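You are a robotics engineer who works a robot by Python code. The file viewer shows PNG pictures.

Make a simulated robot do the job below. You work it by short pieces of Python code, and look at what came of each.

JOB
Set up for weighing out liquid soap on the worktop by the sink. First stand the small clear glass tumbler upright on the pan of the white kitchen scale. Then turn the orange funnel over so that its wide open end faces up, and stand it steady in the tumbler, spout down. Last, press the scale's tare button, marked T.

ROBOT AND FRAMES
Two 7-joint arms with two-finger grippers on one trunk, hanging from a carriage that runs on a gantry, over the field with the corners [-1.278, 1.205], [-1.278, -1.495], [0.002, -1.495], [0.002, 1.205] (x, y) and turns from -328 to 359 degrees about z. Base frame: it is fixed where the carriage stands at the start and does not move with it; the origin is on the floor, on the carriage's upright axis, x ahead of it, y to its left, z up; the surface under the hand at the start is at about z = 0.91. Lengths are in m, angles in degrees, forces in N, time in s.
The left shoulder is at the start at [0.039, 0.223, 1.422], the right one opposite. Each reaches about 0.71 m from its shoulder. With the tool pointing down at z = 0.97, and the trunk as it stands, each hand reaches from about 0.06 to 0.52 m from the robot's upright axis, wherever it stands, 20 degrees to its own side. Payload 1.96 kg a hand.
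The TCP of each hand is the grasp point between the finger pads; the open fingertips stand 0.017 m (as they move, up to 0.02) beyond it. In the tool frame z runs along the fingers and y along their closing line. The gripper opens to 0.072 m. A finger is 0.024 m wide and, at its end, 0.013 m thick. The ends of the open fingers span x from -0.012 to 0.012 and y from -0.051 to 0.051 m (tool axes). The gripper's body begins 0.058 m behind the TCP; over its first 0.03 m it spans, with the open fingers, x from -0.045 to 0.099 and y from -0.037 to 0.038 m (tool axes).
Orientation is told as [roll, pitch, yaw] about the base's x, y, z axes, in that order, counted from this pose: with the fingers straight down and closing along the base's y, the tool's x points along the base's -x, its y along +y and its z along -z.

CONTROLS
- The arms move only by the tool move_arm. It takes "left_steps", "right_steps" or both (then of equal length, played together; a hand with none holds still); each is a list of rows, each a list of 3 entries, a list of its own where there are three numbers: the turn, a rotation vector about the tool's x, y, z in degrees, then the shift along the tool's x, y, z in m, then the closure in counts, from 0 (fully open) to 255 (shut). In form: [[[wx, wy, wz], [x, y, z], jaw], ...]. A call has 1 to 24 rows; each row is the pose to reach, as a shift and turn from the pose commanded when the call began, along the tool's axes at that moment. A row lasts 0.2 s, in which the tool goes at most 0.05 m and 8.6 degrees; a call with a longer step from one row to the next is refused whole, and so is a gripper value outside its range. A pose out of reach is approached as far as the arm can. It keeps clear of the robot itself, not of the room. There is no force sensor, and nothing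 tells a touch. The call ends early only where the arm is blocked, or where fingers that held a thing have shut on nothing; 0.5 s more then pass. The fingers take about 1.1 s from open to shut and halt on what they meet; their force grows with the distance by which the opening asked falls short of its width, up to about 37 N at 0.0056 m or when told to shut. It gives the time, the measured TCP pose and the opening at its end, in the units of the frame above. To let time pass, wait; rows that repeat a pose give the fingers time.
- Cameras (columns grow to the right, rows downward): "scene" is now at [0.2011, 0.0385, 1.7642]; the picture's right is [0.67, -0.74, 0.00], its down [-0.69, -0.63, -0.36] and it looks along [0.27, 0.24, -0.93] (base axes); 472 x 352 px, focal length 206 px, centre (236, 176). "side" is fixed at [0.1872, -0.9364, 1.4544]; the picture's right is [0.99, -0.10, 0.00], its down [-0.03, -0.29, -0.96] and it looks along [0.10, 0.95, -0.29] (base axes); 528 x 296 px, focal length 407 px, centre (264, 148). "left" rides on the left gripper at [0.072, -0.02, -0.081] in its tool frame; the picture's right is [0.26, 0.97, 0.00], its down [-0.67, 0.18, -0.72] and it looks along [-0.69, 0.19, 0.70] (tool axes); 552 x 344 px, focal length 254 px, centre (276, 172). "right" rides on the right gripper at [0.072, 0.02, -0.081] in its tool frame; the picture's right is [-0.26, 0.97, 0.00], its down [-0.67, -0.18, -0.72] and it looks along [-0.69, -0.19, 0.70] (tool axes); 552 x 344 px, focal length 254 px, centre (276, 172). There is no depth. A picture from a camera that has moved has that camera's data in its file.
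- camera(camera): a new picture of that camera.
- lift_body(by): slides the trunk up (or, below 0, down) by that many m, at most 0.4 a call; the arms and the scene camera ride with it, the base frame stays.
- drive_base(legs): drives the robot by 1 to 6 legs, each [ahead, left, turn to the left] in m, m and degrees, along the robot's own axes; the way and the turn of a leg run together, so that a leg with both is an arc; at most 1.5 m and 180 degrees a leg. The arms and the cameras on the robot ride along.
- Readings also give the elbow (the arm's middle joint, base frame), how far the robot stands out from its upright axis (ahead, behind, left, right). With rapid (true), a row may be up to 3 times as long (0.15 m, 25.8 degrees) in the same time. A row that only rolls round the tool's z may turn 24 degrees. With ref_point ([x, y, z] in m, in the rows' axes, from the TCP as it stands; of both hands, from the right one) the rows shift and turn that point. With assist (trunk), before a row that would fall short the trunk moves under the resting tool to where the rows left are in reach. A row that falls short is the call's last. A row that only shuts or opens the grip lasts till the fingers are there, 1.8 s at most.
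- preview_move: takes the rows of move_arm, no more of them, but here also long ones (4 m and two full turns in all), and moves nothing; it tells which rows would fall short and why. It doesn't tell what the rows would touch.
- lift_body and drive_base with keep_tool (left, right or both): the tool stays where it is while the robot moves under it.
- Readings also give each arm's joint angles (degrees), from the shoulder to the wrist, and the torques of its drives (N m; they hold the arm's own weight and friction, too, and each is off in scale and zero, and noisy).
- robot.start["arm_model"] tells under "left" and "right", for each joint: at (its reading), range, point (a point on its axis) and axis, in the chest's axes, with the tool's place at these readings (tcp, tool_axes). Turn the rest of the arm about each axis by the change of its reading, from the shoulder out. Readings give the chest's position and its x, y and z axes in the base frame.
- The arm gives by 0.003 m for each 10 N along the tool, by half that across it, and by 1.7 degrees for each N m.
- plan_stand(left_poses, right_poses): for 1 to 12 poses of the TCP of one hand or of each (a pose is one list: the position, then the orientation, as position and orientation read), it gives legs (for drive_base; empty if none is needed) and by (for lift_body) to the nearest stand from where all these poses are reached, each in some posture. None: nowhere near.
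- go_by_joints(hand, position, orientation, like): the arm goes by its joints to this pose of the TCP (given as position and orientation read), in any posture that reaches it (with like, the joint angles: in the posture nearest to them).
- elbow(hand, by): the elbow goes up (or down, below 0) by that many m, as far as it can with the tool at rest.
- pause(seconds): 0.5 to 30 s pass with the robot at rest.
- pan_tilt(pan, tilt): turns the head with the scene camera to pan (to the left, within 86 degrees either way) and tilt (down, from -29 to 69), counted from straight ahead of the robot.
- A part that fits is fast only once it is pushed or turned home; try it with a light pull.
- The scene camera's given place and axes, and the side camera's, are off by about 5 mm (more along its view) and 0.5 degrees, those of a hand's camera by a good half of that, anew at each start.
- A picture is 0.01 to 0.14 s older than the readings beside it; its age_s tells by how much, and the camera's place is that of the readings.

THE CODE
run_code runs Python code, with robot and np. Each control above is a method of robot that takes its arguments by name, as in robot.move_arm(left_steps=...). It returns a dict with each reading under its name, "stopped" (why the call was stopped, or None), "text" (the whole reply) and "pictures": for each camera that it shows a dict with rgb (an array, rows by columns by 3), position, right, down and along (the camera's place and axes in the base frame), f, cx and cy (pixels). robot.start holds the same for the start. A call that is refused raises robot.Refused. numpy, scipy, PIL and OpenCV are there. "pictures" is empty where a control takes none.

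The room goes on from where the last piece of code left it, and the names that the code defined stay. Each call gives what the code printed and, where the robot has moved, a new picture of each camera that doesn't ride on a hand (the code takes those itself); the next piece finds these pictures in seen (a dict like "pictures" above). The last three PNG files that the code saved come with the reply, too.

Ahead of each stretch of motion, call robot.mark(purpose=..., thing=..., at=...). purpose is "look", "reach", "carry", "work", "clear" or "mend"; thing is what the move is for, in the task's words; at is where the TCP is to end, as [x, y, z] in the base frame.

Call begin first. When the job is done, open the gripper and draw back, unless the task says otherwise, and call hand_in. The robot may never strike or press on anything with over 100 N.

Request:
begin()

```text
The code runs in /workdir/runs/start0.
clock: 0.0
left_position: [0.3679, 0.2781, 1.2107]
left_orientation: [0.0, -0.1, 0.0]
left_opening: 0.0722
left_joint angles: [142.6, 4.4, -9.3, 114.2, -2.5, -28.2, -8.8]
left_joint torques: [9.46, -0.19, -0.96, -2.93, 0.04, 0.13, -0.07]
left_elbow: [0.219, 0.2485, 1.6126]
right_position: [0.3117, -0.0159, 1.2645]
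right_orientation: [0.0, 0.0, 0.0]
right_opening: 0.072
right_joint angles: [130.7, 2.7, 64.4, 109.5, 54.4, -30.9, 17.3]
right_joint torques: [11.01, 3.77, 4.2, -2.87, 0.1, -0.01, 0.12]
right_elbow: [0.2456, -0.2105, 1.5846]
trunk travel left (down, up): [-0.745, 0.095]
robot x, y, heading: [-0.0016, -0.0041, -0.1]
stands out: [0.415, 0.094, 0.331, 0.285]
chest position: [-0.0006, -0.0007, 1.423]
chest axes: [[1.0, 0.0, 0.0], [0.0, 1.0, 0.0], [0.0, 0.0, 1.0]]
head pan, tilt: [42.4, 68.8]
at 0 s; pictures: scene, side
```

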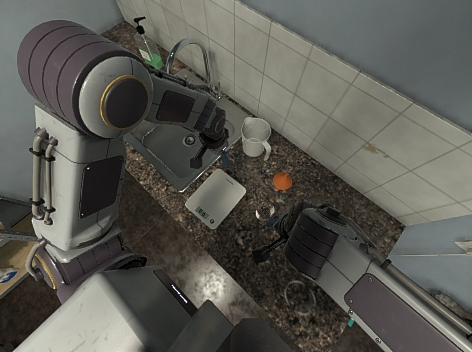

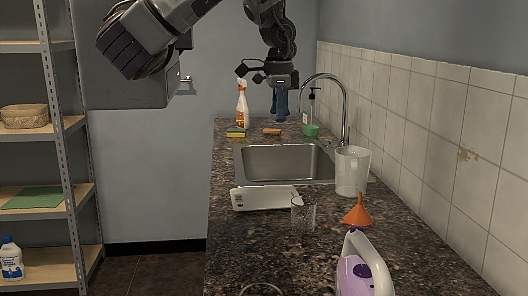

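```python
from PIL import Image
import json
def save(p,name,scale=2,crop=None):
    im=Image.fromarray(p['rgb'])
    if crop: im=im.crop(crop)
    im=im.resize((int(im.width*scale),int(im.height*scale)),Image.LANCZOS)
    im.save(name)
print(robot.start.keys())
print(robot.start['arm_model'])
P={}
for c in ['scene','side','left','right']:
    r=robot.camera(camera=c)
    P[c]=r['pictures'][c]
    print(c,{k:v for k,v in P[c].items() if k!='rgb'})
save(P['scene'],'a.png',6,(170,100,340,330))
save(P['side'],'b.png',6,(210,120,410,296))
save(P['right'],'c.png',2)
```

```text
dict_keys(['stopped', 'text', 'clock', 'left_position', 'left_orientation', 'left_opening', 'left_joint angles', 'left_joint torques', 'left_elbow', 'right_position', 'right_orientation', 'right_opening', 'right_joint angles', 'right_joint torques', 'right_elbow', 'trunk travel left (down, up)', 'robot x, y, heading', 'stands out', 'chest position', 'chest axes', 'head pan, tilt', 'pictures', 'arm_model'])
{'left': {'at': [142.63, 4.36, -9.28, 114.24, -2.49, -28.2, -8.83], 'range': [[-66.0, 170.0], [-23.0, 147.0], [-147.0, 147.0], [2.0, 144.0], [-84.0, 84.0], [-115.0, 115.0], [-172.0, 172.0]], 'point': [[0.04, 0.1579, 0.0], [0.04, 0.2227, 0.0], [0.0873, 0.2286, 0.062], [0.2193, 0.2469, 0.1896], [0.3373, 0.2742, 0.0231], [0.3697, 0.2793, -0.038], [0.3697, 0.2793, -0.093]], 'axis': [[0.0, -1.0, 0.0], [-0.7947, 0.0, 0.607], [-0.6052, -0.0759, -0.7924], [-0.1736, 0.9841, 0.0383], [0.8708, 0.1352, 0.4726], [0.1535, -0.9882, 0.0], [-0.0001, 0.0, 1.0]], 'slides': [False, False, False, False, False, False, False], 'tcp': [0.3697, 0.2793, -0.211], 'tool_axes': [[-1.0, 0.0, -0.0001], [0.0, 1.0, 0.0], [0.0001, 0.0, -1.0]]}, 'right': {'at': [130.66, 2.72, 64.42, 109.48, 54.41, -30.89, 17.31], 'range': [[-66.0, 170.0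], [-23.0, 147.0], [-147.0, 147.0], [2.0, 144.0], [-84.0, 84.0], [-115.0, 115.0], [-172.0, 172.0]], 'point': [[0.04, -0.1579, 0.0], [0.04, -0.2227, 0.0], [0.0992, -0.2264, 0.0509], [0.2462, -0.21, 0.1613], [0.2777, -0.0264, 0.0737], [0.3117, -0.0158, 0.0141], [0.3117, -0.0158, -0.0409]], 'axis': [[0.0, -1.0, 0.0], [0.6516, 0.0, -0.7586], [0.7577, -0.0474, 0.6509], [-0.5722, 0.4312, 0.6976], [-0.819, -0.2558, -0.5137], [0.298, -0.9546, 0.0003], [0.0004, -0.0002, -1.0]], 'slides': [False, False, False, False, False, False, False], 'tcp': [0.3118, -0.0158, -0.1589], 'tool_axes': [[-1.0, -0.0004, -0.0004], [-0.0004, 1.0, -0.0002], [0.0004, -0.0002, -1.0]]}}
scene {'position': array([0.2011, 0.0385, 1.7642]), 'right': array([ 0.6744, -0.7384,  0.    ]), 'down': array([-0.6882, -0.6286, -0.3624]), 'along': array([ 0.2676,  0.2444, -0.932 ]), 'f': 206.0, 'cx': 236.0, 'cy': 176.0, 'age_s': 0.113}
side {'position': array([ 0.1872, -0.9364,  1.4544]), 'right': array([ 0.9946, -0.1038,  0.    ]), 'down': array([-0.0303, -0.2903, -0.9565]), 'along': array([ 0.0992,  0.9513, -0.2919]), 'f': 406.6, 'cx': 264.0, 'cy': 148.0, 'age_s': 0.109}
left {'position': array([0.2962, 0.2598, 1.2907]), 'right': array([-2.622e-01,  9.650e-01, -8.000e-04]), 'down': array([0.6746, 0.1839, 0.7149]), 'along': array([ 0.69  ,  0.1869, -0.6993]), 'f': 253.6, 'cx': 276.0, 'cy': 172.0, 'age_s': 0.094}
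right {'position': array([0.2378, 0.0039, 1.3457]), 'right': array([0.2624, 0.965 , 0.001 ]), 'down': array([ 0.6749, -0.1843,  0.7146]), 'along': array([ 0.6896, -0.1867, -0.6996]), 'f': 253.6, 'cx': 276.0, 'cy': 172.0, 'age_s': 0.102}
at 0 s; pictures: a.png, b.png, c.png
```

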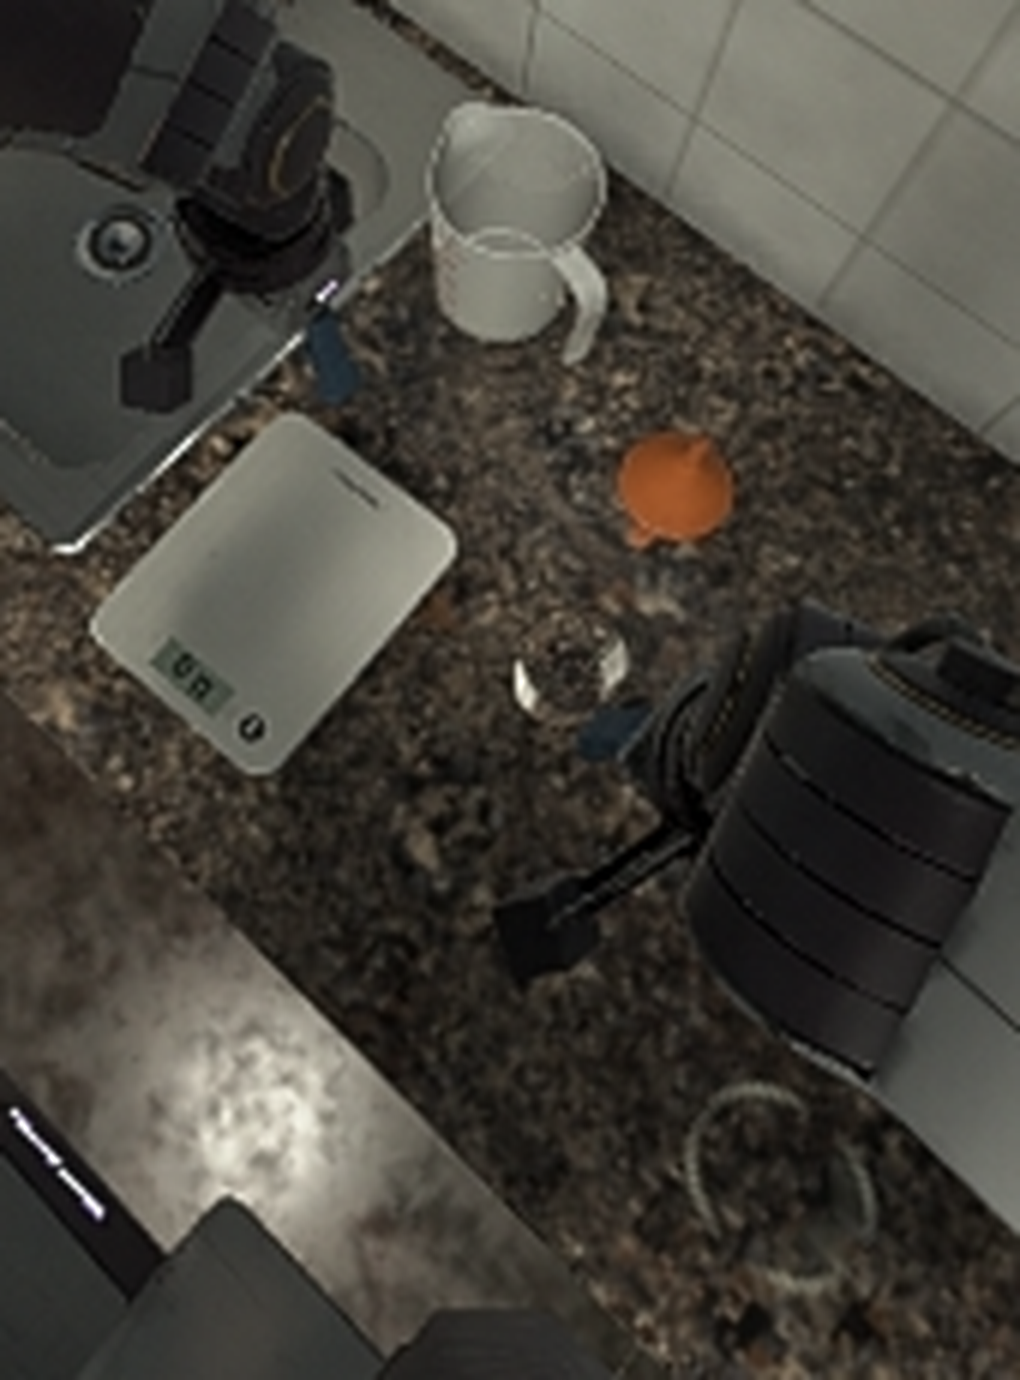

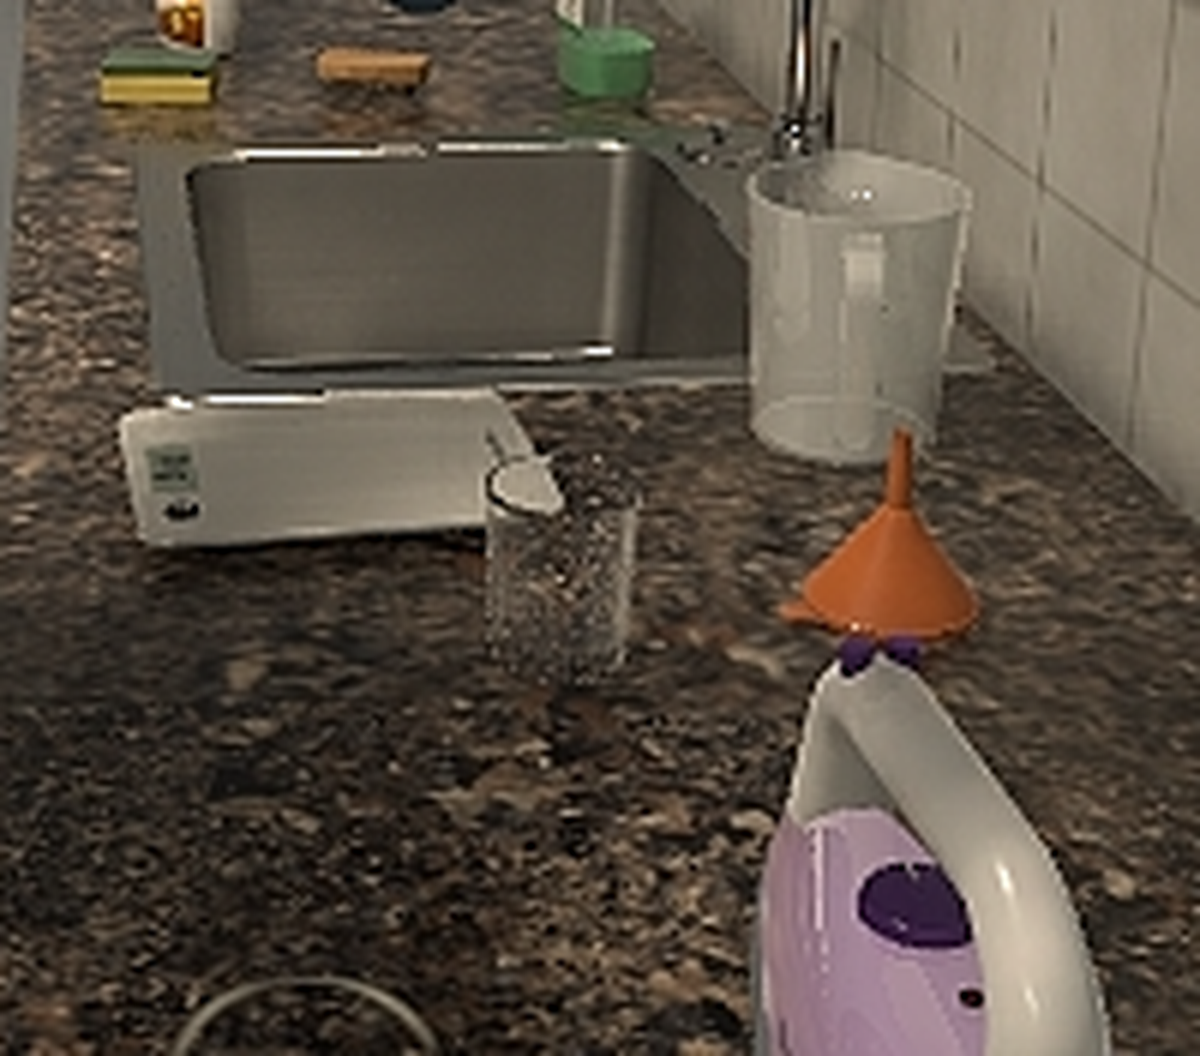

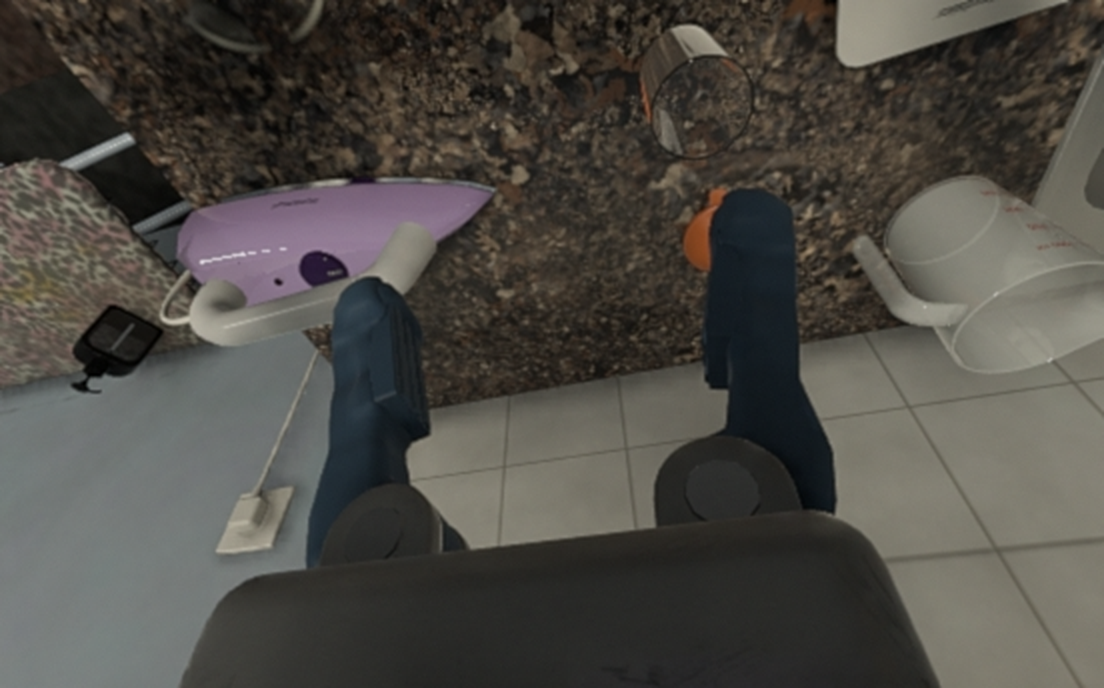

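```python
save(P['left'],'a.png',2)
save(P['right'],'b.png',6,(290,0,460,150))
save(P['scene'],'c.png',2.5)
```

```text
at 0 s; pictures: a.png, b.png, c.png
```

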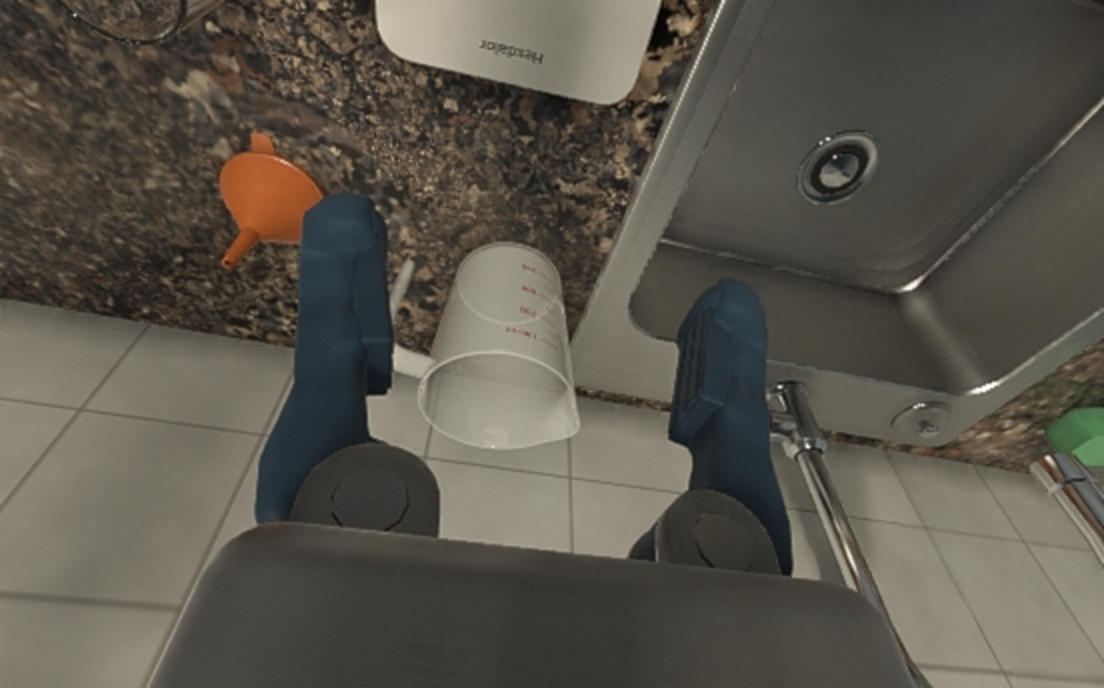

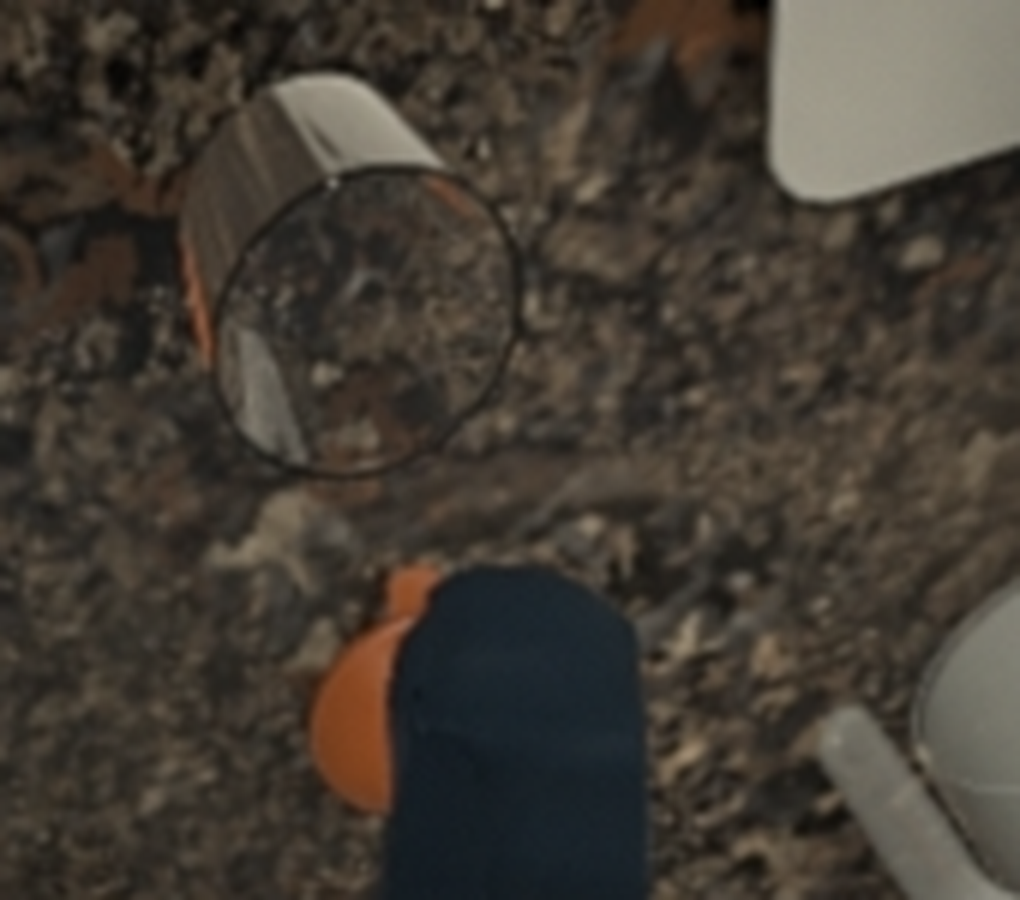

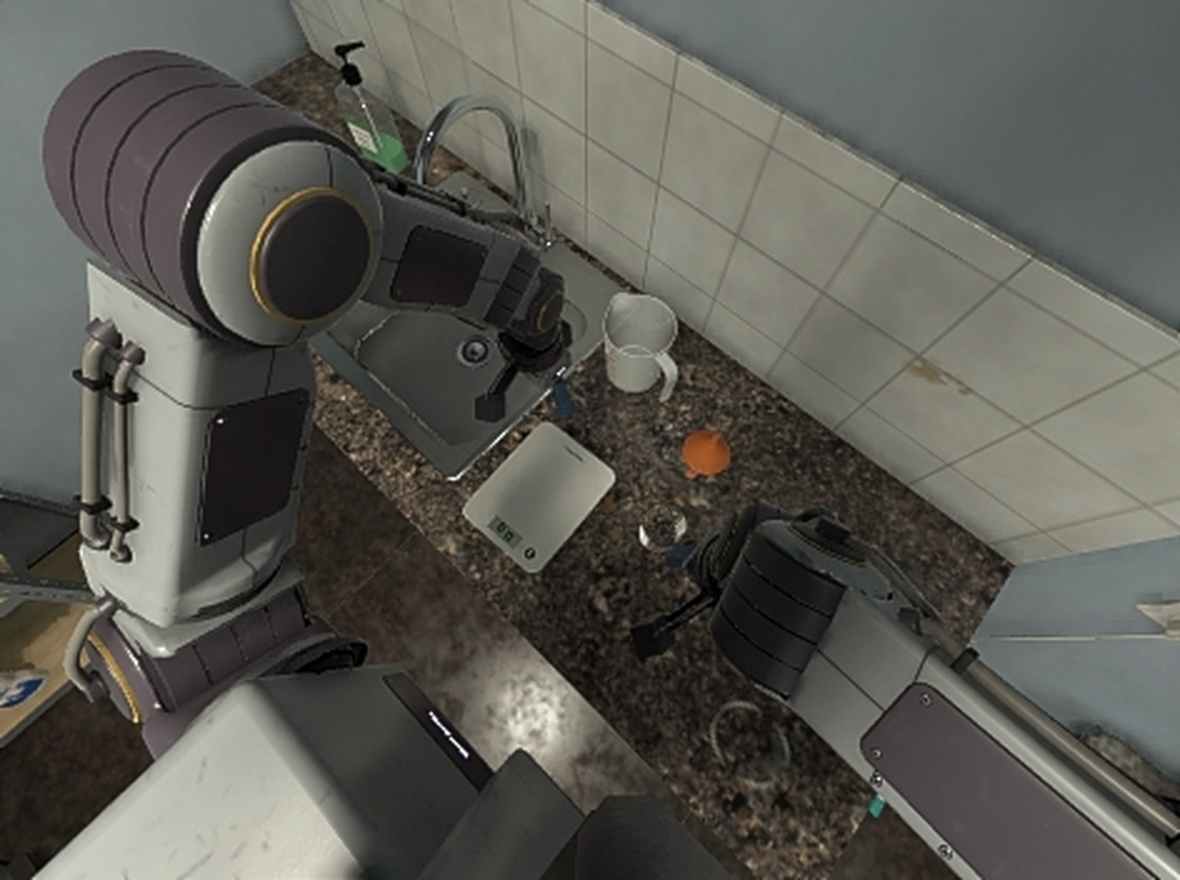

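```python
def ray(p,u,v):
    d=np.array(p['along'])+(u-p['cx'])/p['f']*np.array(p['right'])+(v-p['cy'])/p['f']*np.array(p['down'])
    return np.array(p['position']),d/np.linalg.norm(d)
def onz(p,u,v,z):
    o,d=ray(p,u,v); return o+d*(z-o[2])/d[2]
def proj(p,X):
    X=np.atleast_2d(X)-np.array(p['position'])
    z=X@np.array(p['along'])
    return np.c_[p['cx']+p['f']*(X@np.array(p['right']))/z,p['cy']+p['f']*(X@np.array(p['down']))/z]
def tri(obs):
    A=np.zeros((3,3));b=np.zeros(3)
    for p,u,v in obs:
        o,d=ray(p,u,v);M=np.eye(3)-np.outer(d,d);A+=M;b+=M@o
    X=np.linalg.solve(A,b)
    return X,[np.round(proj(p,X)[0]-[u,v],1) for p,u,v in obs]
np.set_printoptions(precision=4,suppress=True)
S=lambda x,y:(P['scene'],170+x/6,100+y/6)
D=lambda x,y:(P['side'],210+x/6,120+y/6)
Rr=lambda x,y:(P['right'],290+x/6,y/6)
L=lambda x,y:(P['left'],x/2,y/2)
print('spout tip',tri([S(704,443),D(902,430),L(228,264)]))
print('tab',tri([S(634,545),D(780,613),L(259,133),Rr(412,567)]))
print('tumbler rim',tri([S(575,665),D(563,485),Rr(368,320)]))
print('T',tri([S(251,728),D(182,510)]))
print('scale corner',tri([S(457,548),Rr(795,193),L(390,52)]))
print('logo',tri([S(357,490),D(497,443),L(511,52)]))
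print('jug handle end',tri([S(572,362),Rr(840,715),L(411,260)]))
save(P['left'],'a.png',10,(90,50,190,150))
save(P['side'],'b.png',12,(280,180,385,245))
save(P['scene'],'c.png',10,(265,260,345,340))
```

```text
spout tip (array([0.5673, 0.0942, 0.9991]), [array([ 0.1, -0.3]), array([-0.6,  0.4]), array([-0.5,  0.5])])
tab (array([0.5112, 0.0898, 0.9094]), [array([-0.1, -0. ]), array([-0.9,  0.2]), array([0.8, 0.4]), array([-0.8,  1.5])])
tumbler rim (array([0.3961, 0.0651, 0.9918]), [array([-0.2, -0.7]), array([-1.7,  0.5]), array([-1.7,  3.1])])
T (array([0.2324, 0.1979, 0.9273]), [array([ 0.1, -0.1]), array([-0.2,  0. ])])
scale corner (array([0.4206, 0.1836, 0.9243]), [array([-0.6, -0.7]), array([-1.9,  1.7]), array([-0.9, -2.6])])
logo (array([0.4033, 0.2606, 0.9287]), [array([ 0.1, -0.1]), array([-0.8,  0.2]), array([-0.4,  1.6])])
jug handle end (array([0.5786, 0.2115, 0.9385]), [array([-0.7,  0. ]), array([-1.5,  0.5]), array([-0.1,  0.8])])
at 0 s; pictures: a.png, b.png, c.png
```

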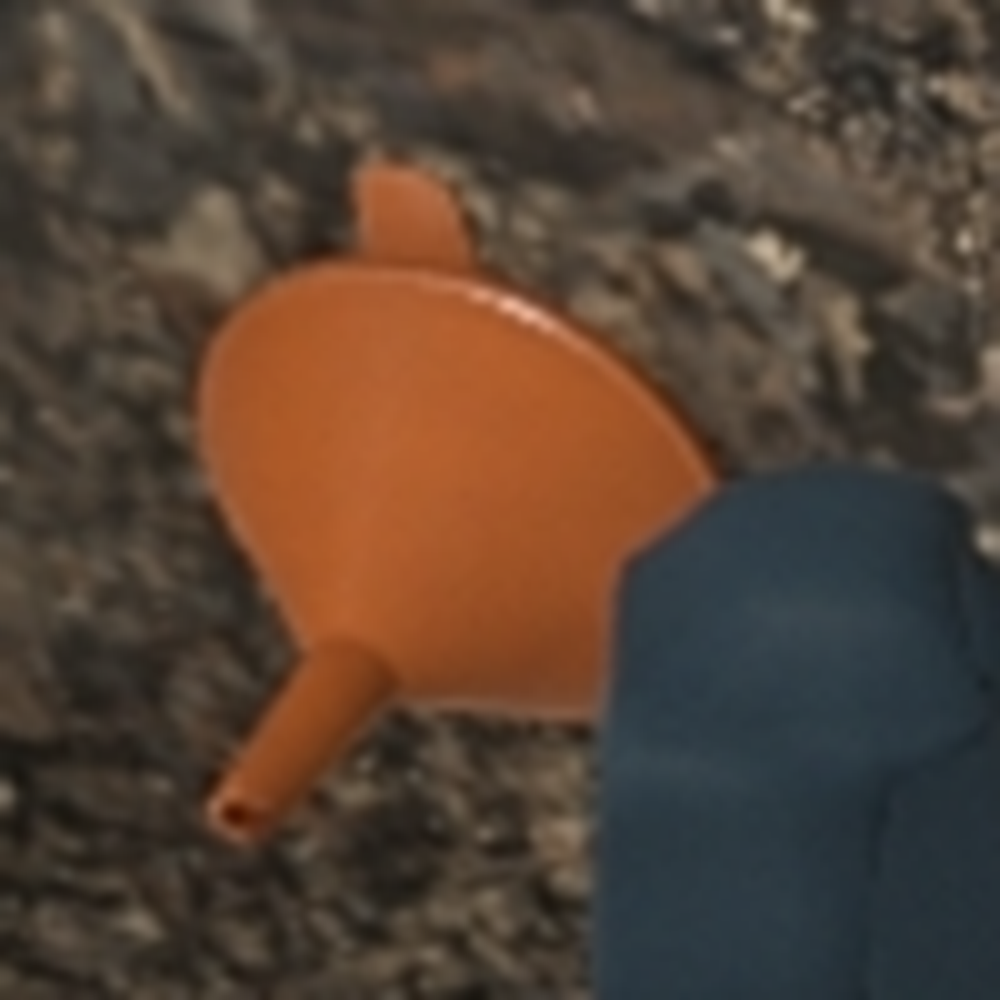

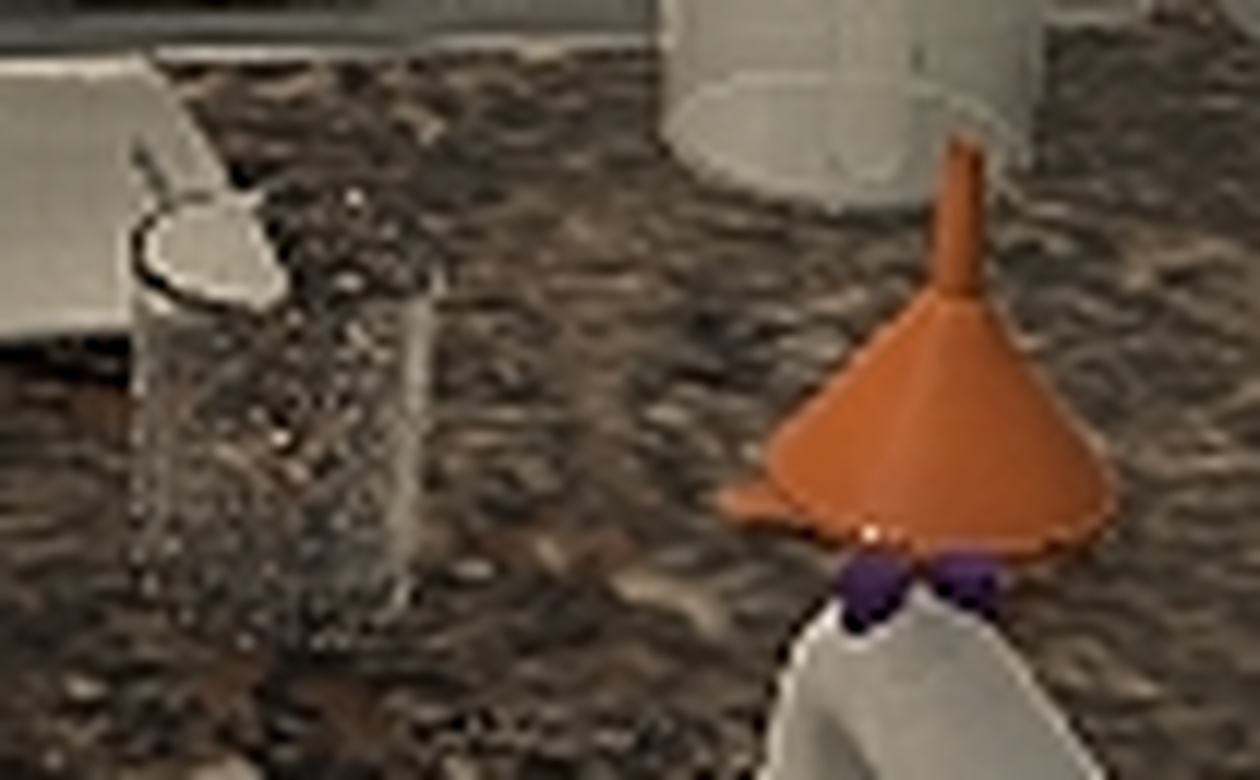

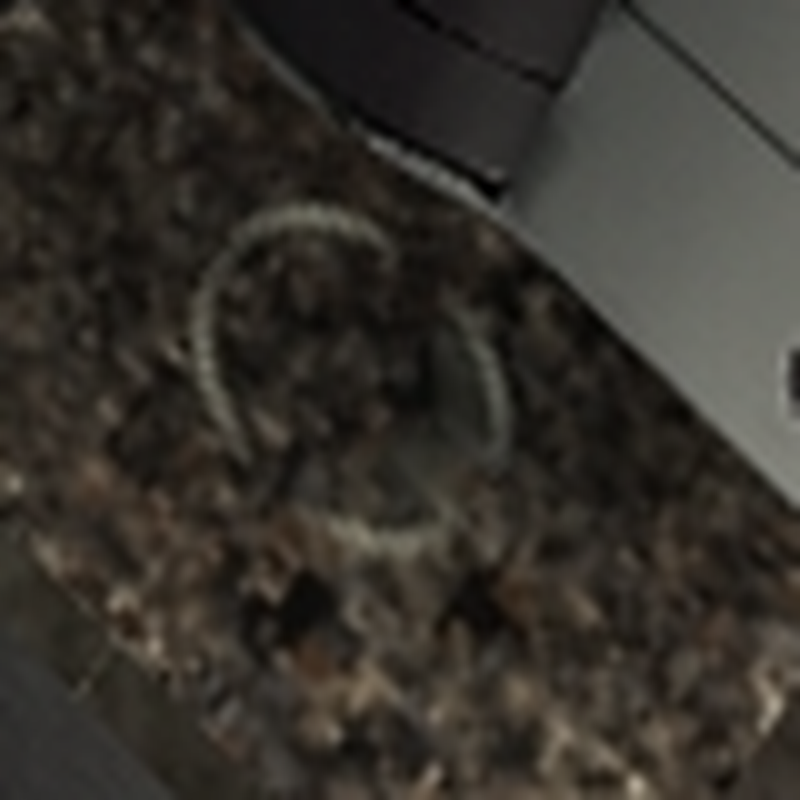

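```python
from scipy.optimize import least_squares
import cv2
def fitcirc(pts):
    pts=np.array(pts)[:,:2]
    A=np.c_[2*pts,np.ones(len(pts))];b=(pts**2).sum(1)
    s=np.linalg.lstsq(A,b,rcond=None)[0]
    r=np.sqrt(s[2]+s[0]**2+s[1]**2)
    return s[:2],r,np.abs(np.linalg.norm(pts-s[:2],axis=1)-r).max()
rim=[(400,165),(470,190),(510,240),(522,300),(500,380),(440,450),(350,478),(270,460),(225,400),(218,330),(250,250),(320,183)]
for z in [0.985,0.99,0.995]:
    print(z,fitcirc([onz(*Rr(*q),z) for q in rim]))
D2=lambda x,y:(P['side'],280+x/12,180+y/12)
L2=lambda x,y:(P['left'],90+x/10,50+y/10)
def ony(p,u,v,y):
    o,d=ray(p,u,v); return o+d*(y-o[1])/d[1]
for q in [(130,250),(442,255),(135,590),(410,595)]:print(ony(*D2(*q),0.067))
for q in [(765,470),(1118,490),(930,295),(985,295),(948,140),(980,140)]:print(ony(*D2(*q),0.094))
fr=[(200,400),(225,325),(290,270),(400,265),(500,285),(600,345),(670,415),(715,480)]
for z in [0.91,0.913,0.916]:print(fitcirc([onz(*L2(*q),z) for q in fr]))
print('scale')
for q in [(287,405),(465,548),(262,783),(85,628)]:print(onz(*S(*q),0.928))
print('disp',[onz(*S(*q),0.928) for q in [(170,635),(237,692),(215,717),(150,660)]])
print('dish',[onz(P['scene'],265+x/10,260+y/10,0.93) for x,y in [(200,330),(320,215),(500,400),(390,545)]])
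print('wall',[onz(P['scene'],x/2.5,y/2.5,0.91) for x,y in [(700,333),(1012,565)]],onz(P['right'],620/2,377/2,0.91))
print('front edge',[onz(P['scene'],x/2.5,y/2.5,0.91) for x,y in [(320,428),(500,610),(690,820)]])
print('iron tip',onz(P['right'],497/2,190/2,0.915),onz(P['right'],190/2,210/2,0.915))
print('iron handle',tri([(P['right'],415/2,235/2),D(870,670)]))
print('jug rim',tri([S(520,180),D(860,188),L(497,400)]))
```

```text
0.985 (array([0.3986, 0.0685]), np.float64(0.034891618040091214), np.float64(0.0012906907906967344))
0.99 (array([0.3964, 0.0676]), np.float64(0.0344079526943752), np.float64(0.0012727993186866446))
0.995 (array([0.3942, 0.0667]), np.float64(0.03392428734865824), np.float64(0.0012549078466778524))
[0.3653 0.067  0.9938]
[0.4375 0.067  0.9892]
[0.3681 0.067  0.9078]
[0.4332 0.067  0.9029]
[0.5255 0.094  0.9167]
[0.6138 0.094  0.9067]
[0.5632 0.094  0.9607]
[0.5768 0.094  0.96  ]
[0.5648 0.094  1.0005]
[0.5726 0.094  1.0002]
(array([0.5672, 0.094 ]), np.float64(0.04127770543941286), np.float64(0.0005409571783160164))
(array([0.5651, 0.0953]), np.float64(0.04095242801278443), np.float64(0.0005366943163916602))
(array([0.563 , 0.0966]), np.float64(0.04062715058615114), np.float64(0.0005324314544652917))
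scale
[0.4168 0.3444 0.928 ]
[0.4226 0.1749 0.928 ]
[0.2112 0.1672 0.928 ]
[0.2029 0.3302 0.928 ]
disp [array([0.239 , 0.2834, 0.928 ]), array([0.2424, 0.2217, 0.928 ]), array([0.2206, 0.2207, 0.928 ]), array([0.2178, 0.281 , 0.928 ])]
dish [array([ 0.2283, -0.1728,  0.93  ]), array([ 0.2868, -0.1826,  0.93  ]), array([ 0.2823, -0.2641,  0.93  ]), array([ 0.2206, -0.2609,  0.93  ])]
wall [array([0.7541, 0.2552, 0.91  ]), array([ 0.7481, -0.3913,  0.91  ])] [ 0.7507 -0.0424  0.91  ]
front edge [array([0.1364, 0.6361, 0.91  ]), array([0.1382, 0.1733, 0.91  ]), array([ 0.1233, -0.2199,  0.91  ])]
iron tip [ 0.4522 -0.1067  0.915 ] [ 0.3948 -0.3966  0.915 ]
iron handle (array([ 0.4494, -0.1629,  1.0088]), [array([ 3.5, 13.2]), array([-8.7,  4.7])])
jug rim (array([0.6094, 0.2995, 1.0512]), [array([-0.3,  0.1]), array([-0.5,  1. ]), array([-0.8,  2.7])])
at 0 s; pictures: none, as the robot has not moved
```

```python
from scipy.spatial.transform import Rotation as Rot, Slerp
R0=np.diag([-1.,1,-1])
def o2R(o): return Rot.from_euler('xyz',o,degrees=True).as_matrix()@R0
def R2o(R): return Rot.from_matrix(R@R0).as_euler('xyz',degrees=True)
def rv(v): return Rot.from_rotvec(np.radians(v)).as_matrix()
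AM=robot.start['arm_model']
def rod(a,t):
    K=np.array([[0,-a[2],a[1]],[a[2],0,-a[0]],[-a[1],a[0],0]])
    return np.eye(3)+np.sin(t)*K+(1-np.cos(t))*K@K
MD={h:dict(at=np.array(AM[h]['at']),pt=np.array(AM[h]['point']),ax=np.array([np.array(a)/np.linalg.norm(a) for a in AM[h]['axis']]),tcp=np.array(AM[h]['tcp']),R=np.array(AM[h]['tool_axes']).T,rg=np.array(AM[h]['range'])) for h in AM}
def fk(h,q,chest=np.zeros(3)):
    m=MD[h];R=np.eye(3);t=np.zeros(3);pts=[]
    for i in range(7):
        pts.append(R@m['pt'][i]+t+chest)
        Ri=rod(m['ax'][i],np.radians(q[i]-m['at'][i]))
        t=t+R@(m['pt'][i]-Ri@m['pt'][i]);R=R@Ri
    return R@m['tcp']+t+chest,R@m['R'],np.array(pts)
def ik(h,p,R,q0,chest,w=0.0003):
    rg=MD[h]['rg']
    def f(q):
        pp,RR,_=fk(h,q,chest)
        return np.r_[(pp-p)*10,Rot.from_matrix(RR@R.T).as_rotvec()*2,w*(q-q0)]
    s=least_squares(f,np.clip(q0,rg[:,0]+3.1,rg[:,1]-3.1),bounds=(rg[:,0]+3,rg[:,1]-3),x_scale=30)
    return s.x,np.linalg.norm(s.fun[:3])/10,np.degrees(np.linalg.norm(s.fun[3:6])/2)
print('tap',tri([(P['scene'],470/2.5,102/2.5),(P['side'],323,75)]),tri([(P['scene'],525/2.5,232/2.5),(P['side'],343,145),L(790,392)]))
# finger geometry from the left hand camera, tool frame
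camL=dict(position=np.array([0.072,-0.02,-0.081]),right=np.array([0.2622,0.965,0]),down=np.array([-0.6746,0.1839,-0.7149]),along=np.array([-0.69,0.1869,0.6993]),f=253.6,cx=276,cy=172)
def onx(p,u,v,x):
    o,d=ray(p,u,v); return o+d*(x-o[0])/d[0]
for q in [(383,225),(390,342),(345,196),(305,215),(705,310),(702,398),(730,282),(372,497),(727,540)]:
    print(q,onx(camL,q[0]/2,q[1]/2,0.012))
save(P['left'],'a.png',4,(120,80,410,300))
save(P['side'],'b.png',10,(230,40,320,130))
```

```text
tap (array([0.5893, 0.625 , 1.2694]), [array([-1.8,  2.4]), array([ 2.2, -1.3])]) (array([0.6677, 0.6365, 0.9571]), [array([0.5, 1.8]), array([-3.3,  4.1]), array([ 1.6, 12.9])])
(383, 225) [ 0.012  -0.0372  0.003 ]
(390, 342) [ 0.012  -0.0295 -0.0264]
(345, 196) [ 0.012  -0.0461  0.0098]
(305, 215) [ 0.012  -0.0506  0.0008]
(705, 310) [ 0.012   0.0294 -0.0017]
(702, 398) [ 0.012   0.0231 -0.0264]
(730, 282) [0.012  0.0386 0.0106]
(372, 497) [ 0.012  -0.0261 -0.0516]
(727, 540) [ 0.012   0.0212 -0.0515]
at 0 s; pictures: a.png, b.png
```

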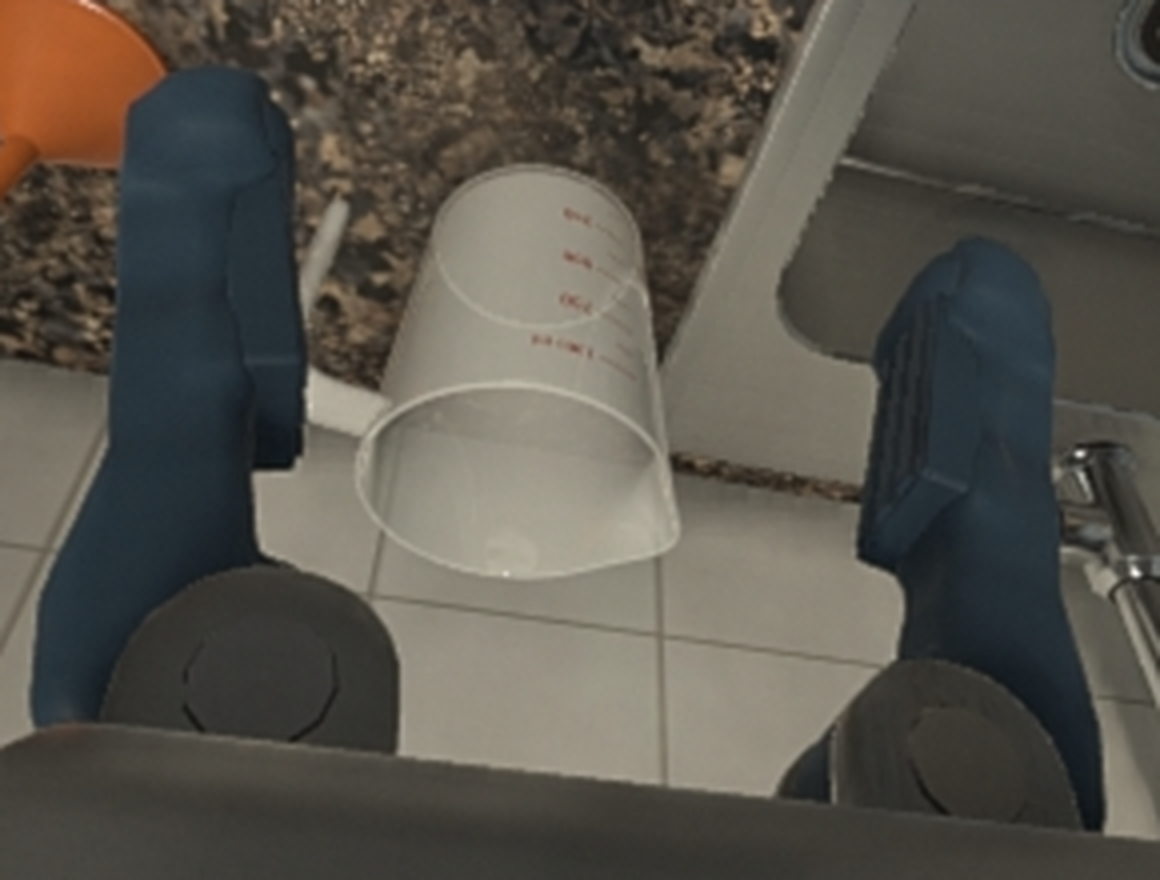

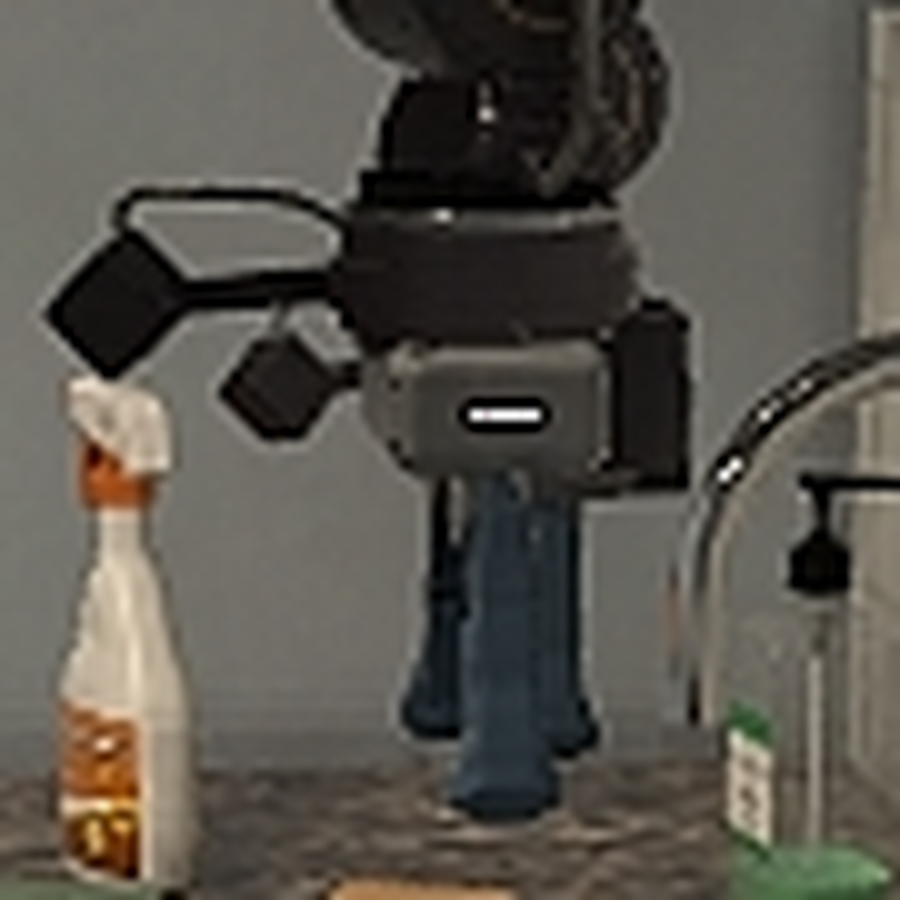

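```python
import time
from scipy.optimize import minimize
qL0=np.array(robot.start['left_joint angles']);qR0=np.array(robot.start['right_joint angles'])
def unit(v): v=np.array(v,float); return v/np.linalg.norm(v)
def show(h,poses,q,chest):
    for n,p,R in poses:
        q,e,a=ik(h,np.array(p),R,q,chest)
        print(h,n,np.round(q),round(e,4),round(a,1),'elbow',fk(h,q,chest)[2][3].round(2))
    return q
for ch in [(0,0.16,1.30),(0,0.22,1.30),(0,0.22,1.35)]:
    chest=np.array(ch);print(ch)
    show('right',[('G1',(0.396,0.034,0.985),o2R([0,0,0])),('G2',(0.33,0.222,1.003),o2R([0,0,0])),('F',(0.567,0.094,0.98),o2R([0,-45,15])),('T',(0.232,0.198,0.95),o2R([0,-10,20]))],qR0,chest)
    for az in [90,135,180,225,270]:
        r=np.array([np.cos(np.radians(az)),np.sin(np.radians(az)),0])
        z=-r*np.sin(np.radians(35))-np.array([0,0,1])*np.cos(np.radians(35))
        for s in [1,-1]:
            x=s*np.cross([0,0,1],r);R=np.c_[x,np.cross(z,x),z]
            show('left',[((az,s),np.array([0.33,0.255,1.03])+0.046*r,R)],qL0,chest)
```

```text
(0, 0.16, 1.3)
right G1 [109.  10.  40.  94.  42. -16.  -8.] 0.0 0.0 elbow [ 0.29 -0.09  1.36]
right G2 [106. -19.  55.  81.  51. -21.  13.] 0.0 0.0 elbow [0.27 0.05 1.35]
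right F [ 98.  -4.  24.  69.  12.  15. -19.] 0.0 0.0 elbow [ 0.3  -0.03  1.31]
right T [ 98. -20.  55. 107.  54.  13.  14.] 0.0 0.0 elbow [0.28 0.05 1.32]
left (90, 1) [126.  20.   2. 119. -21. -14. -10.] 0.0 0.0 elbow [0.25 0.47 1.42]
left (90, -1) [123.  37.  19. 119.   2. -15. 162.] 0.0 0.0 elbow [0.23 0.53 1.39]
left (135, 1) [126.  -7.  -9. 141. -43.  35.  29.] 0.0008 0.1 elbow [0.27 0.35 1.43]
left (135, -1) [ 125.  -11.  -11.  141.  -46.   36. -150.] 0.0006 0.1 elbow [0.27 0.34 1.43]
left (180, 1) [122. -20.  45. 140.  61.  34. 152.] 0.0001 0.1 elbow [0.25 0.27 1.41]
left (180, -1) [122. -20.  45. 140.  61.  34. -28.] 0.0001 0.0 elbow [0.25 0.27 1.41]
left (225, 1) [110. -20.  58. 110.  81.  -1. 169.] 0.005 2.1 elbow [0.27 0.27 1.37]
left (225, -1) [110. -20.  58. 112.  81.   0.  -8.] 0.0027 1.3 elbow [0.27 0.27 1.37]
left (270, 1) [105. -20.  51.  75.  81. -29. 169.] 0.0213 10.1 elbow [0.27 0.27 1.35]
left (270, -1) [107. -20.  54.  84.  81. -25.   4.] 0.0116 5.2 elbow [0.27 0.27 1.35]
(0, 0.22, 1.3)
right G1 [111.  19.  35.  98.  41. -14. -15.] 0.0 0.0 elbow [ 0.28 -0.07  1.37]
right G2 [108.  -8.  53.  96.  50. -14.  12.] 0.0 0.0 elbow [0.29 0.05 1.36]
right F [100.   7.  24.  74.   6.  17. -27.] 0.0 0.0 elbow [ 0.3  -0.02  1.32]
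right T [108. -18.  43. 120.  39.  17.  18.] 0.0 0.0 elbow [0.28 0.1  1.36]
left (90, 1) [124.  11.  11. 118. -20.  -8.  -1.] 0.0 0.0 elbow [0.27 0.49 1.42]
left (90, -1) [115.  32.  34. 119.   9.  -9. 169.] 0.0 0.0 elbow [0.26 0.57 1.38]
left (135, 1) [126.  -0.  20. 138.  -6.  39.  51.] 0.0 0.0 elbow [0.27 0.43 1.43]
left (135, -1) [ 131.  -16.   10.  138.  -22.   40. -125.] 0.0001 0.0 elbow [0.25 0.37 1.44]
left (180, 1) [113. -20.  57. 129.  74.  27. 148.] 0.0001 0.0 elbow [0.26 0.33 1.38]
left (180, -1) [113. -20.  57. 129.  74.  27. -32.] 0.0001 0.0 elbow [0.26 0.33 1.38]
left (225, 1) [108. -20.  64. 104.  81.   0. 165.] 0.0166 7.8 elbow [0.27 0.33 1.36]
left (225, -1) [108. -20.  64. 104.  81.   0. -15.] 0.0166 7.8 elbow [0.27 0.33 1.36]
left (270, 1) [103. -20.  58.  73.  81. -25. 169.] 0.033 16.2 elbow [0.27 0.33 1.34]
left (270, -1) [105. -20.  60.  81.  81. -22.   4.] 0.0297 12.7 elbow [0.27 0.33 1.35]
(0, 0.22, 1.35)
right G1 [102.  17.  33.  91.  36. -11. -16.] 0.0 0.0 elbow [ 0.29 -0.06  1.38]
right G2 [100. -10.  49.  89.  48. -10.   9.] 0.0 0.0 elbow [0.29 0.06 1.37]
right F [ 90.   3.  20.  64.   2.  16. -26.] 0.0 0.0 elbow [ 0.3  -0.01  1.32]
right T [ 96. -19.  38. 112.  38.  21.  12.] 0.0 0.0 elbow [0.28 0.1  1.36]
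left (90, 1) [113.  10.  11. 112. -21.  -4.  -4.] 0.0 0.0 elbow [0.29 0.48 1.43]
left (90, -1) [106.  28.  31. 112.   4.  -6. 165.] 0.0 0.0 elbow [0.27 0.55 1.39]
left (135, 1) [112.   4.  20. 131.  -6.  44.  41.] 0.0 0.0 elbow [0.29 0.45 1.42]
left (135, -1) [ 117.  -20.    5.  131.  -26.   45. -127.] 0.0001 0.0 elbow [0.27 0.35 1.44]
left (180, 1) [ 99. -20.  51. 120.  78.  36. 145.] 0.0001 0.0 elbow [0.28 0.33 1.37]
left (180, -1) [ 99. -20.  51. 120.  78.  36. -35.] 0.0001 0.0 elbow [0.28 0.33 1.37]
left (225, 1) [ 96. -20.  59.  97.  81.  10. 162.] 0.0178 8.8 elbow [0.28 0.33 1.36]
left (225, -1) [ 96. -20.  59.  97.  81.  10. -18.] 0.0178 8.8 elbow [0.28 0.33 1.36]
left (270, 1) [ 92. -20.  58.  67.  81. -15. 169.] 0.0318 16.1 elbow [0.28 0.33 1.34]
left (270, -1) [ 95. -20.  59.  75.  81. -13.   2.] 0.0309 13.5 elbow [0.28 0.33 1.35]
at 0 s; pictures: none, as the robot has not moved
```

```python
chest=np.array([0,0.21,1.35])
qRF=np.array([90,3,20,64,2,16,-26.]);qLP=np.array([113,8,14,118,-16,10,10.])
al=np.radians(45);be=np.radians(35)
def lim(h,q,m=20):
    rg=MD[h]['rg'];return np.maximum(0,rg[:,0]+m-q)+np.maximum(0,q-rg[:,1]+m)
def ho(x,full=False):
    qr,ql=x[:7],x[7:]
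    pr,Rr_,ptr=fk('right',qr,chest);pl,Rl,ptl=fk('left',ql,chest)
    w=Rr_@np.array([np.cos(al),0,np.sin(al)]);c=pr+0.07*w
    wl=Rl@np.array([0,-np.sin(be),-np.cos(be)]);r=Rl@np.array([0,np.cos(be),-np.sin(be)])
    cl=pl+0.006*Rl[:,2]-0.041*r
    W=np.array([1.5,1.5,1,1,.8,.8,.4])
    if full: return dict(c=c,w=w,r=r,zr=Rr_[:,2],xr=Rr_[:,0],zl=Rl[:,2],xl=Rl[:,0],er=ptr[3],el=ptl[3],wr=ptr[4],wl=ptl[4])
    return np.r_[(c-cl)*300,(w-wl)*60,0.01*W*(qr-qRF),0.01*W*(ql-qLP)*1.2,0.05*lim('right',qr),0.05*lim('left',ql),30*max(0,1.18-c[2]),30*max(0,1.17-ptr[5][2]),30*max(0,c[0]-0.55)]
rng=np.random.default_rng(0);sol=[]
t=time.time()
for k in range(14):
    x0=np.r_[qRF,qLP]+rng.normal(0,20,14);x0[6]=rng.choice([-140,140,-90,90])
    s=least_squares(ho,x0,x_scale=30,max_nfev=120);sol.append((s.cost,s.x))
sol.sort(key=lambda a:a[0]);last=-1
for c,x in sol:
    if c-last>0.02:
        print(round(c,3),x.round());print({k:v.round(2).tolist() for k,v in ho(x,True).items()});last=c
print(time.time()-t)
```

```text
0.332 [ 91.  14.  33.  71. -48.   5.  55. 117.  23.  15. 106. -44.  18.  95.]
{'c': [0.53, 0.28, 1.18], 'w': [-0.07, 0.93, 0.37], 'r': [-1.0, -0.08, -0.01], 'zr': [0.53, 0.84, -0.09], 'xr': [-0.64, 0.47, 0.61], 'zl': [0.63, -0.72, -0.3], 'xl': [0.02, -0.37, 0.93], 'er': [0.3, -0.06, 1.33], 'el': [0.27, 0.53, 1.44], 'wr': [0.41, 0.01, 1.18], 'wl': [0.35, 0.47, 1.26]}
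0.995 [ 107.   -7.   32.  125.   65.   96. -154.  122.   16.   26.   92.  -28.
  -38.   90.]
{'c': [0.44, 0.19, 1.18], 'w': [0.66, 0.47, 0.58], 'r': [-0.7, 0.68, 0.24], 'zr': [0.87, 0.47, -0.15], 'xr': [0.06, 0.2, 0.98], 'zl': [-0.14, -0.78, -0.61], 'xl': [-0.28, -0.56, 0.78], 'er': [0.29, 0.03, 1.4], 'el': [0.27, 0.49, 1.46], 'wr': [0.24, 0.12, 1.22], 'wl': [0.4, 0.41, 1.33]}
2.4927947521209717
at 0 s; pictures: none, as the robot has not moved
```

```python
tp=tri([(P['scene'],424/2.5,150/2.5),(P['side'],301,100)]);print('tap end',tp)
assert tp[0][1]>0.58
robot.mark(purpose='reach',thing='glass tumbler',at=[0.396,0.034,0.985])
r=robot.drive_base(legs=[[0,0.21,0]],keep_tool='right');print(r['text'])
r=robot.lift_body(by=-0.07);print(r['text'])
ST=r
```

```text
tap end (array([0.5376, 0.7241, 1.1595]), [array([-3.7,  4.8]), array([ 5.1, -2.4])])
clock: 4.8
left_position: [0.3687, 0.487, 1.2108]
left_orientation: [0.0, -0.1, 0.0]
left_opening: 0.0722
left_joint angles: [142.6, 4.4, -9.3, 114.2, -2.5, -28.1, -8.8]
left_joint torques: [9.47, -0.47, -0.7, -2.81, 0.07, 0.1, -0.05]
left_elbow: [0.2183, 0.4564, 1.6151]
right_position: [0.3108, -0.0177, 1.2635]
right_orientation: [0.0, 0.0, 0.0]
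right_opening: 0.072
right_joint angles: [143.4, 41.1, 42.7, 129.0, 60.7, -24.8, -12.0]
right_joint torques: [9.92, -1.45, 4.16, -2.07, 0.21, 0.03, 0.09]
right_elbow: [0.1823, -0.1714, 1.5794]
trunk travel left (down, up): [-0.746, 0.094]
robot x, y, heading: [0.0001, 0.206, 0.0]
stands out: [0.415, 0.094, 0.331, 0.452]
chest position: [-0.0007, 0.2088, 1.4232]
chest axes: [[1.0, 0.0, 0.0], [0.0, 1.0, 0.0], [0.0, 0.0, 1.0]]
head pan, tilt: [42.4, 68.8]
clock: 6.3
left_position: [0.3685, 0.4887, 1.1421]
left_orientation: [0.0, -0.1, 0.0]
left_opening: 0.0722
left_joint angles: [142.6, 4.3, -9.3, 114.2, -2.6, -28.2, -8.8]
left_joint torques: [9.19, -0.18, -0.61, -3.19, 0.02, 0.2, -0.09]
left_elbow: [0.2174, 0.4541, 1.5396]
right_position: [0.3112, -0.0182, 1.1935]
right_orientation: [0.0, 0.0, 0.0]
right_opening: 0.072
right_joint angles: [143.5, 41.1, 42.8, 129.0, 60.9, -24.9, -12.1]
right_joint torques: [9.08, -2.04, 4.62, -2.32, 0.01, 0.03, 0.12]
right_elbow: [0.1781, -0.1747, 1.5081]
trunk travel left (down, up): [-0.676, 0.164]
robot x, y, heading: [0.0001, 0.206, 0.0]
stands out: [0.415, 0.094, 0.331, 0.452]
chest position: [-0.001, 0.2086, 1.3525]
chest axes: [[1.0, 0.0, 0.0], [0.0, 1.0, 0.0], [0.0, 0.0, 1.0]]
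head pan, tilt: [42.4, 68.8]
at 6 s; pictures: scene, side
```

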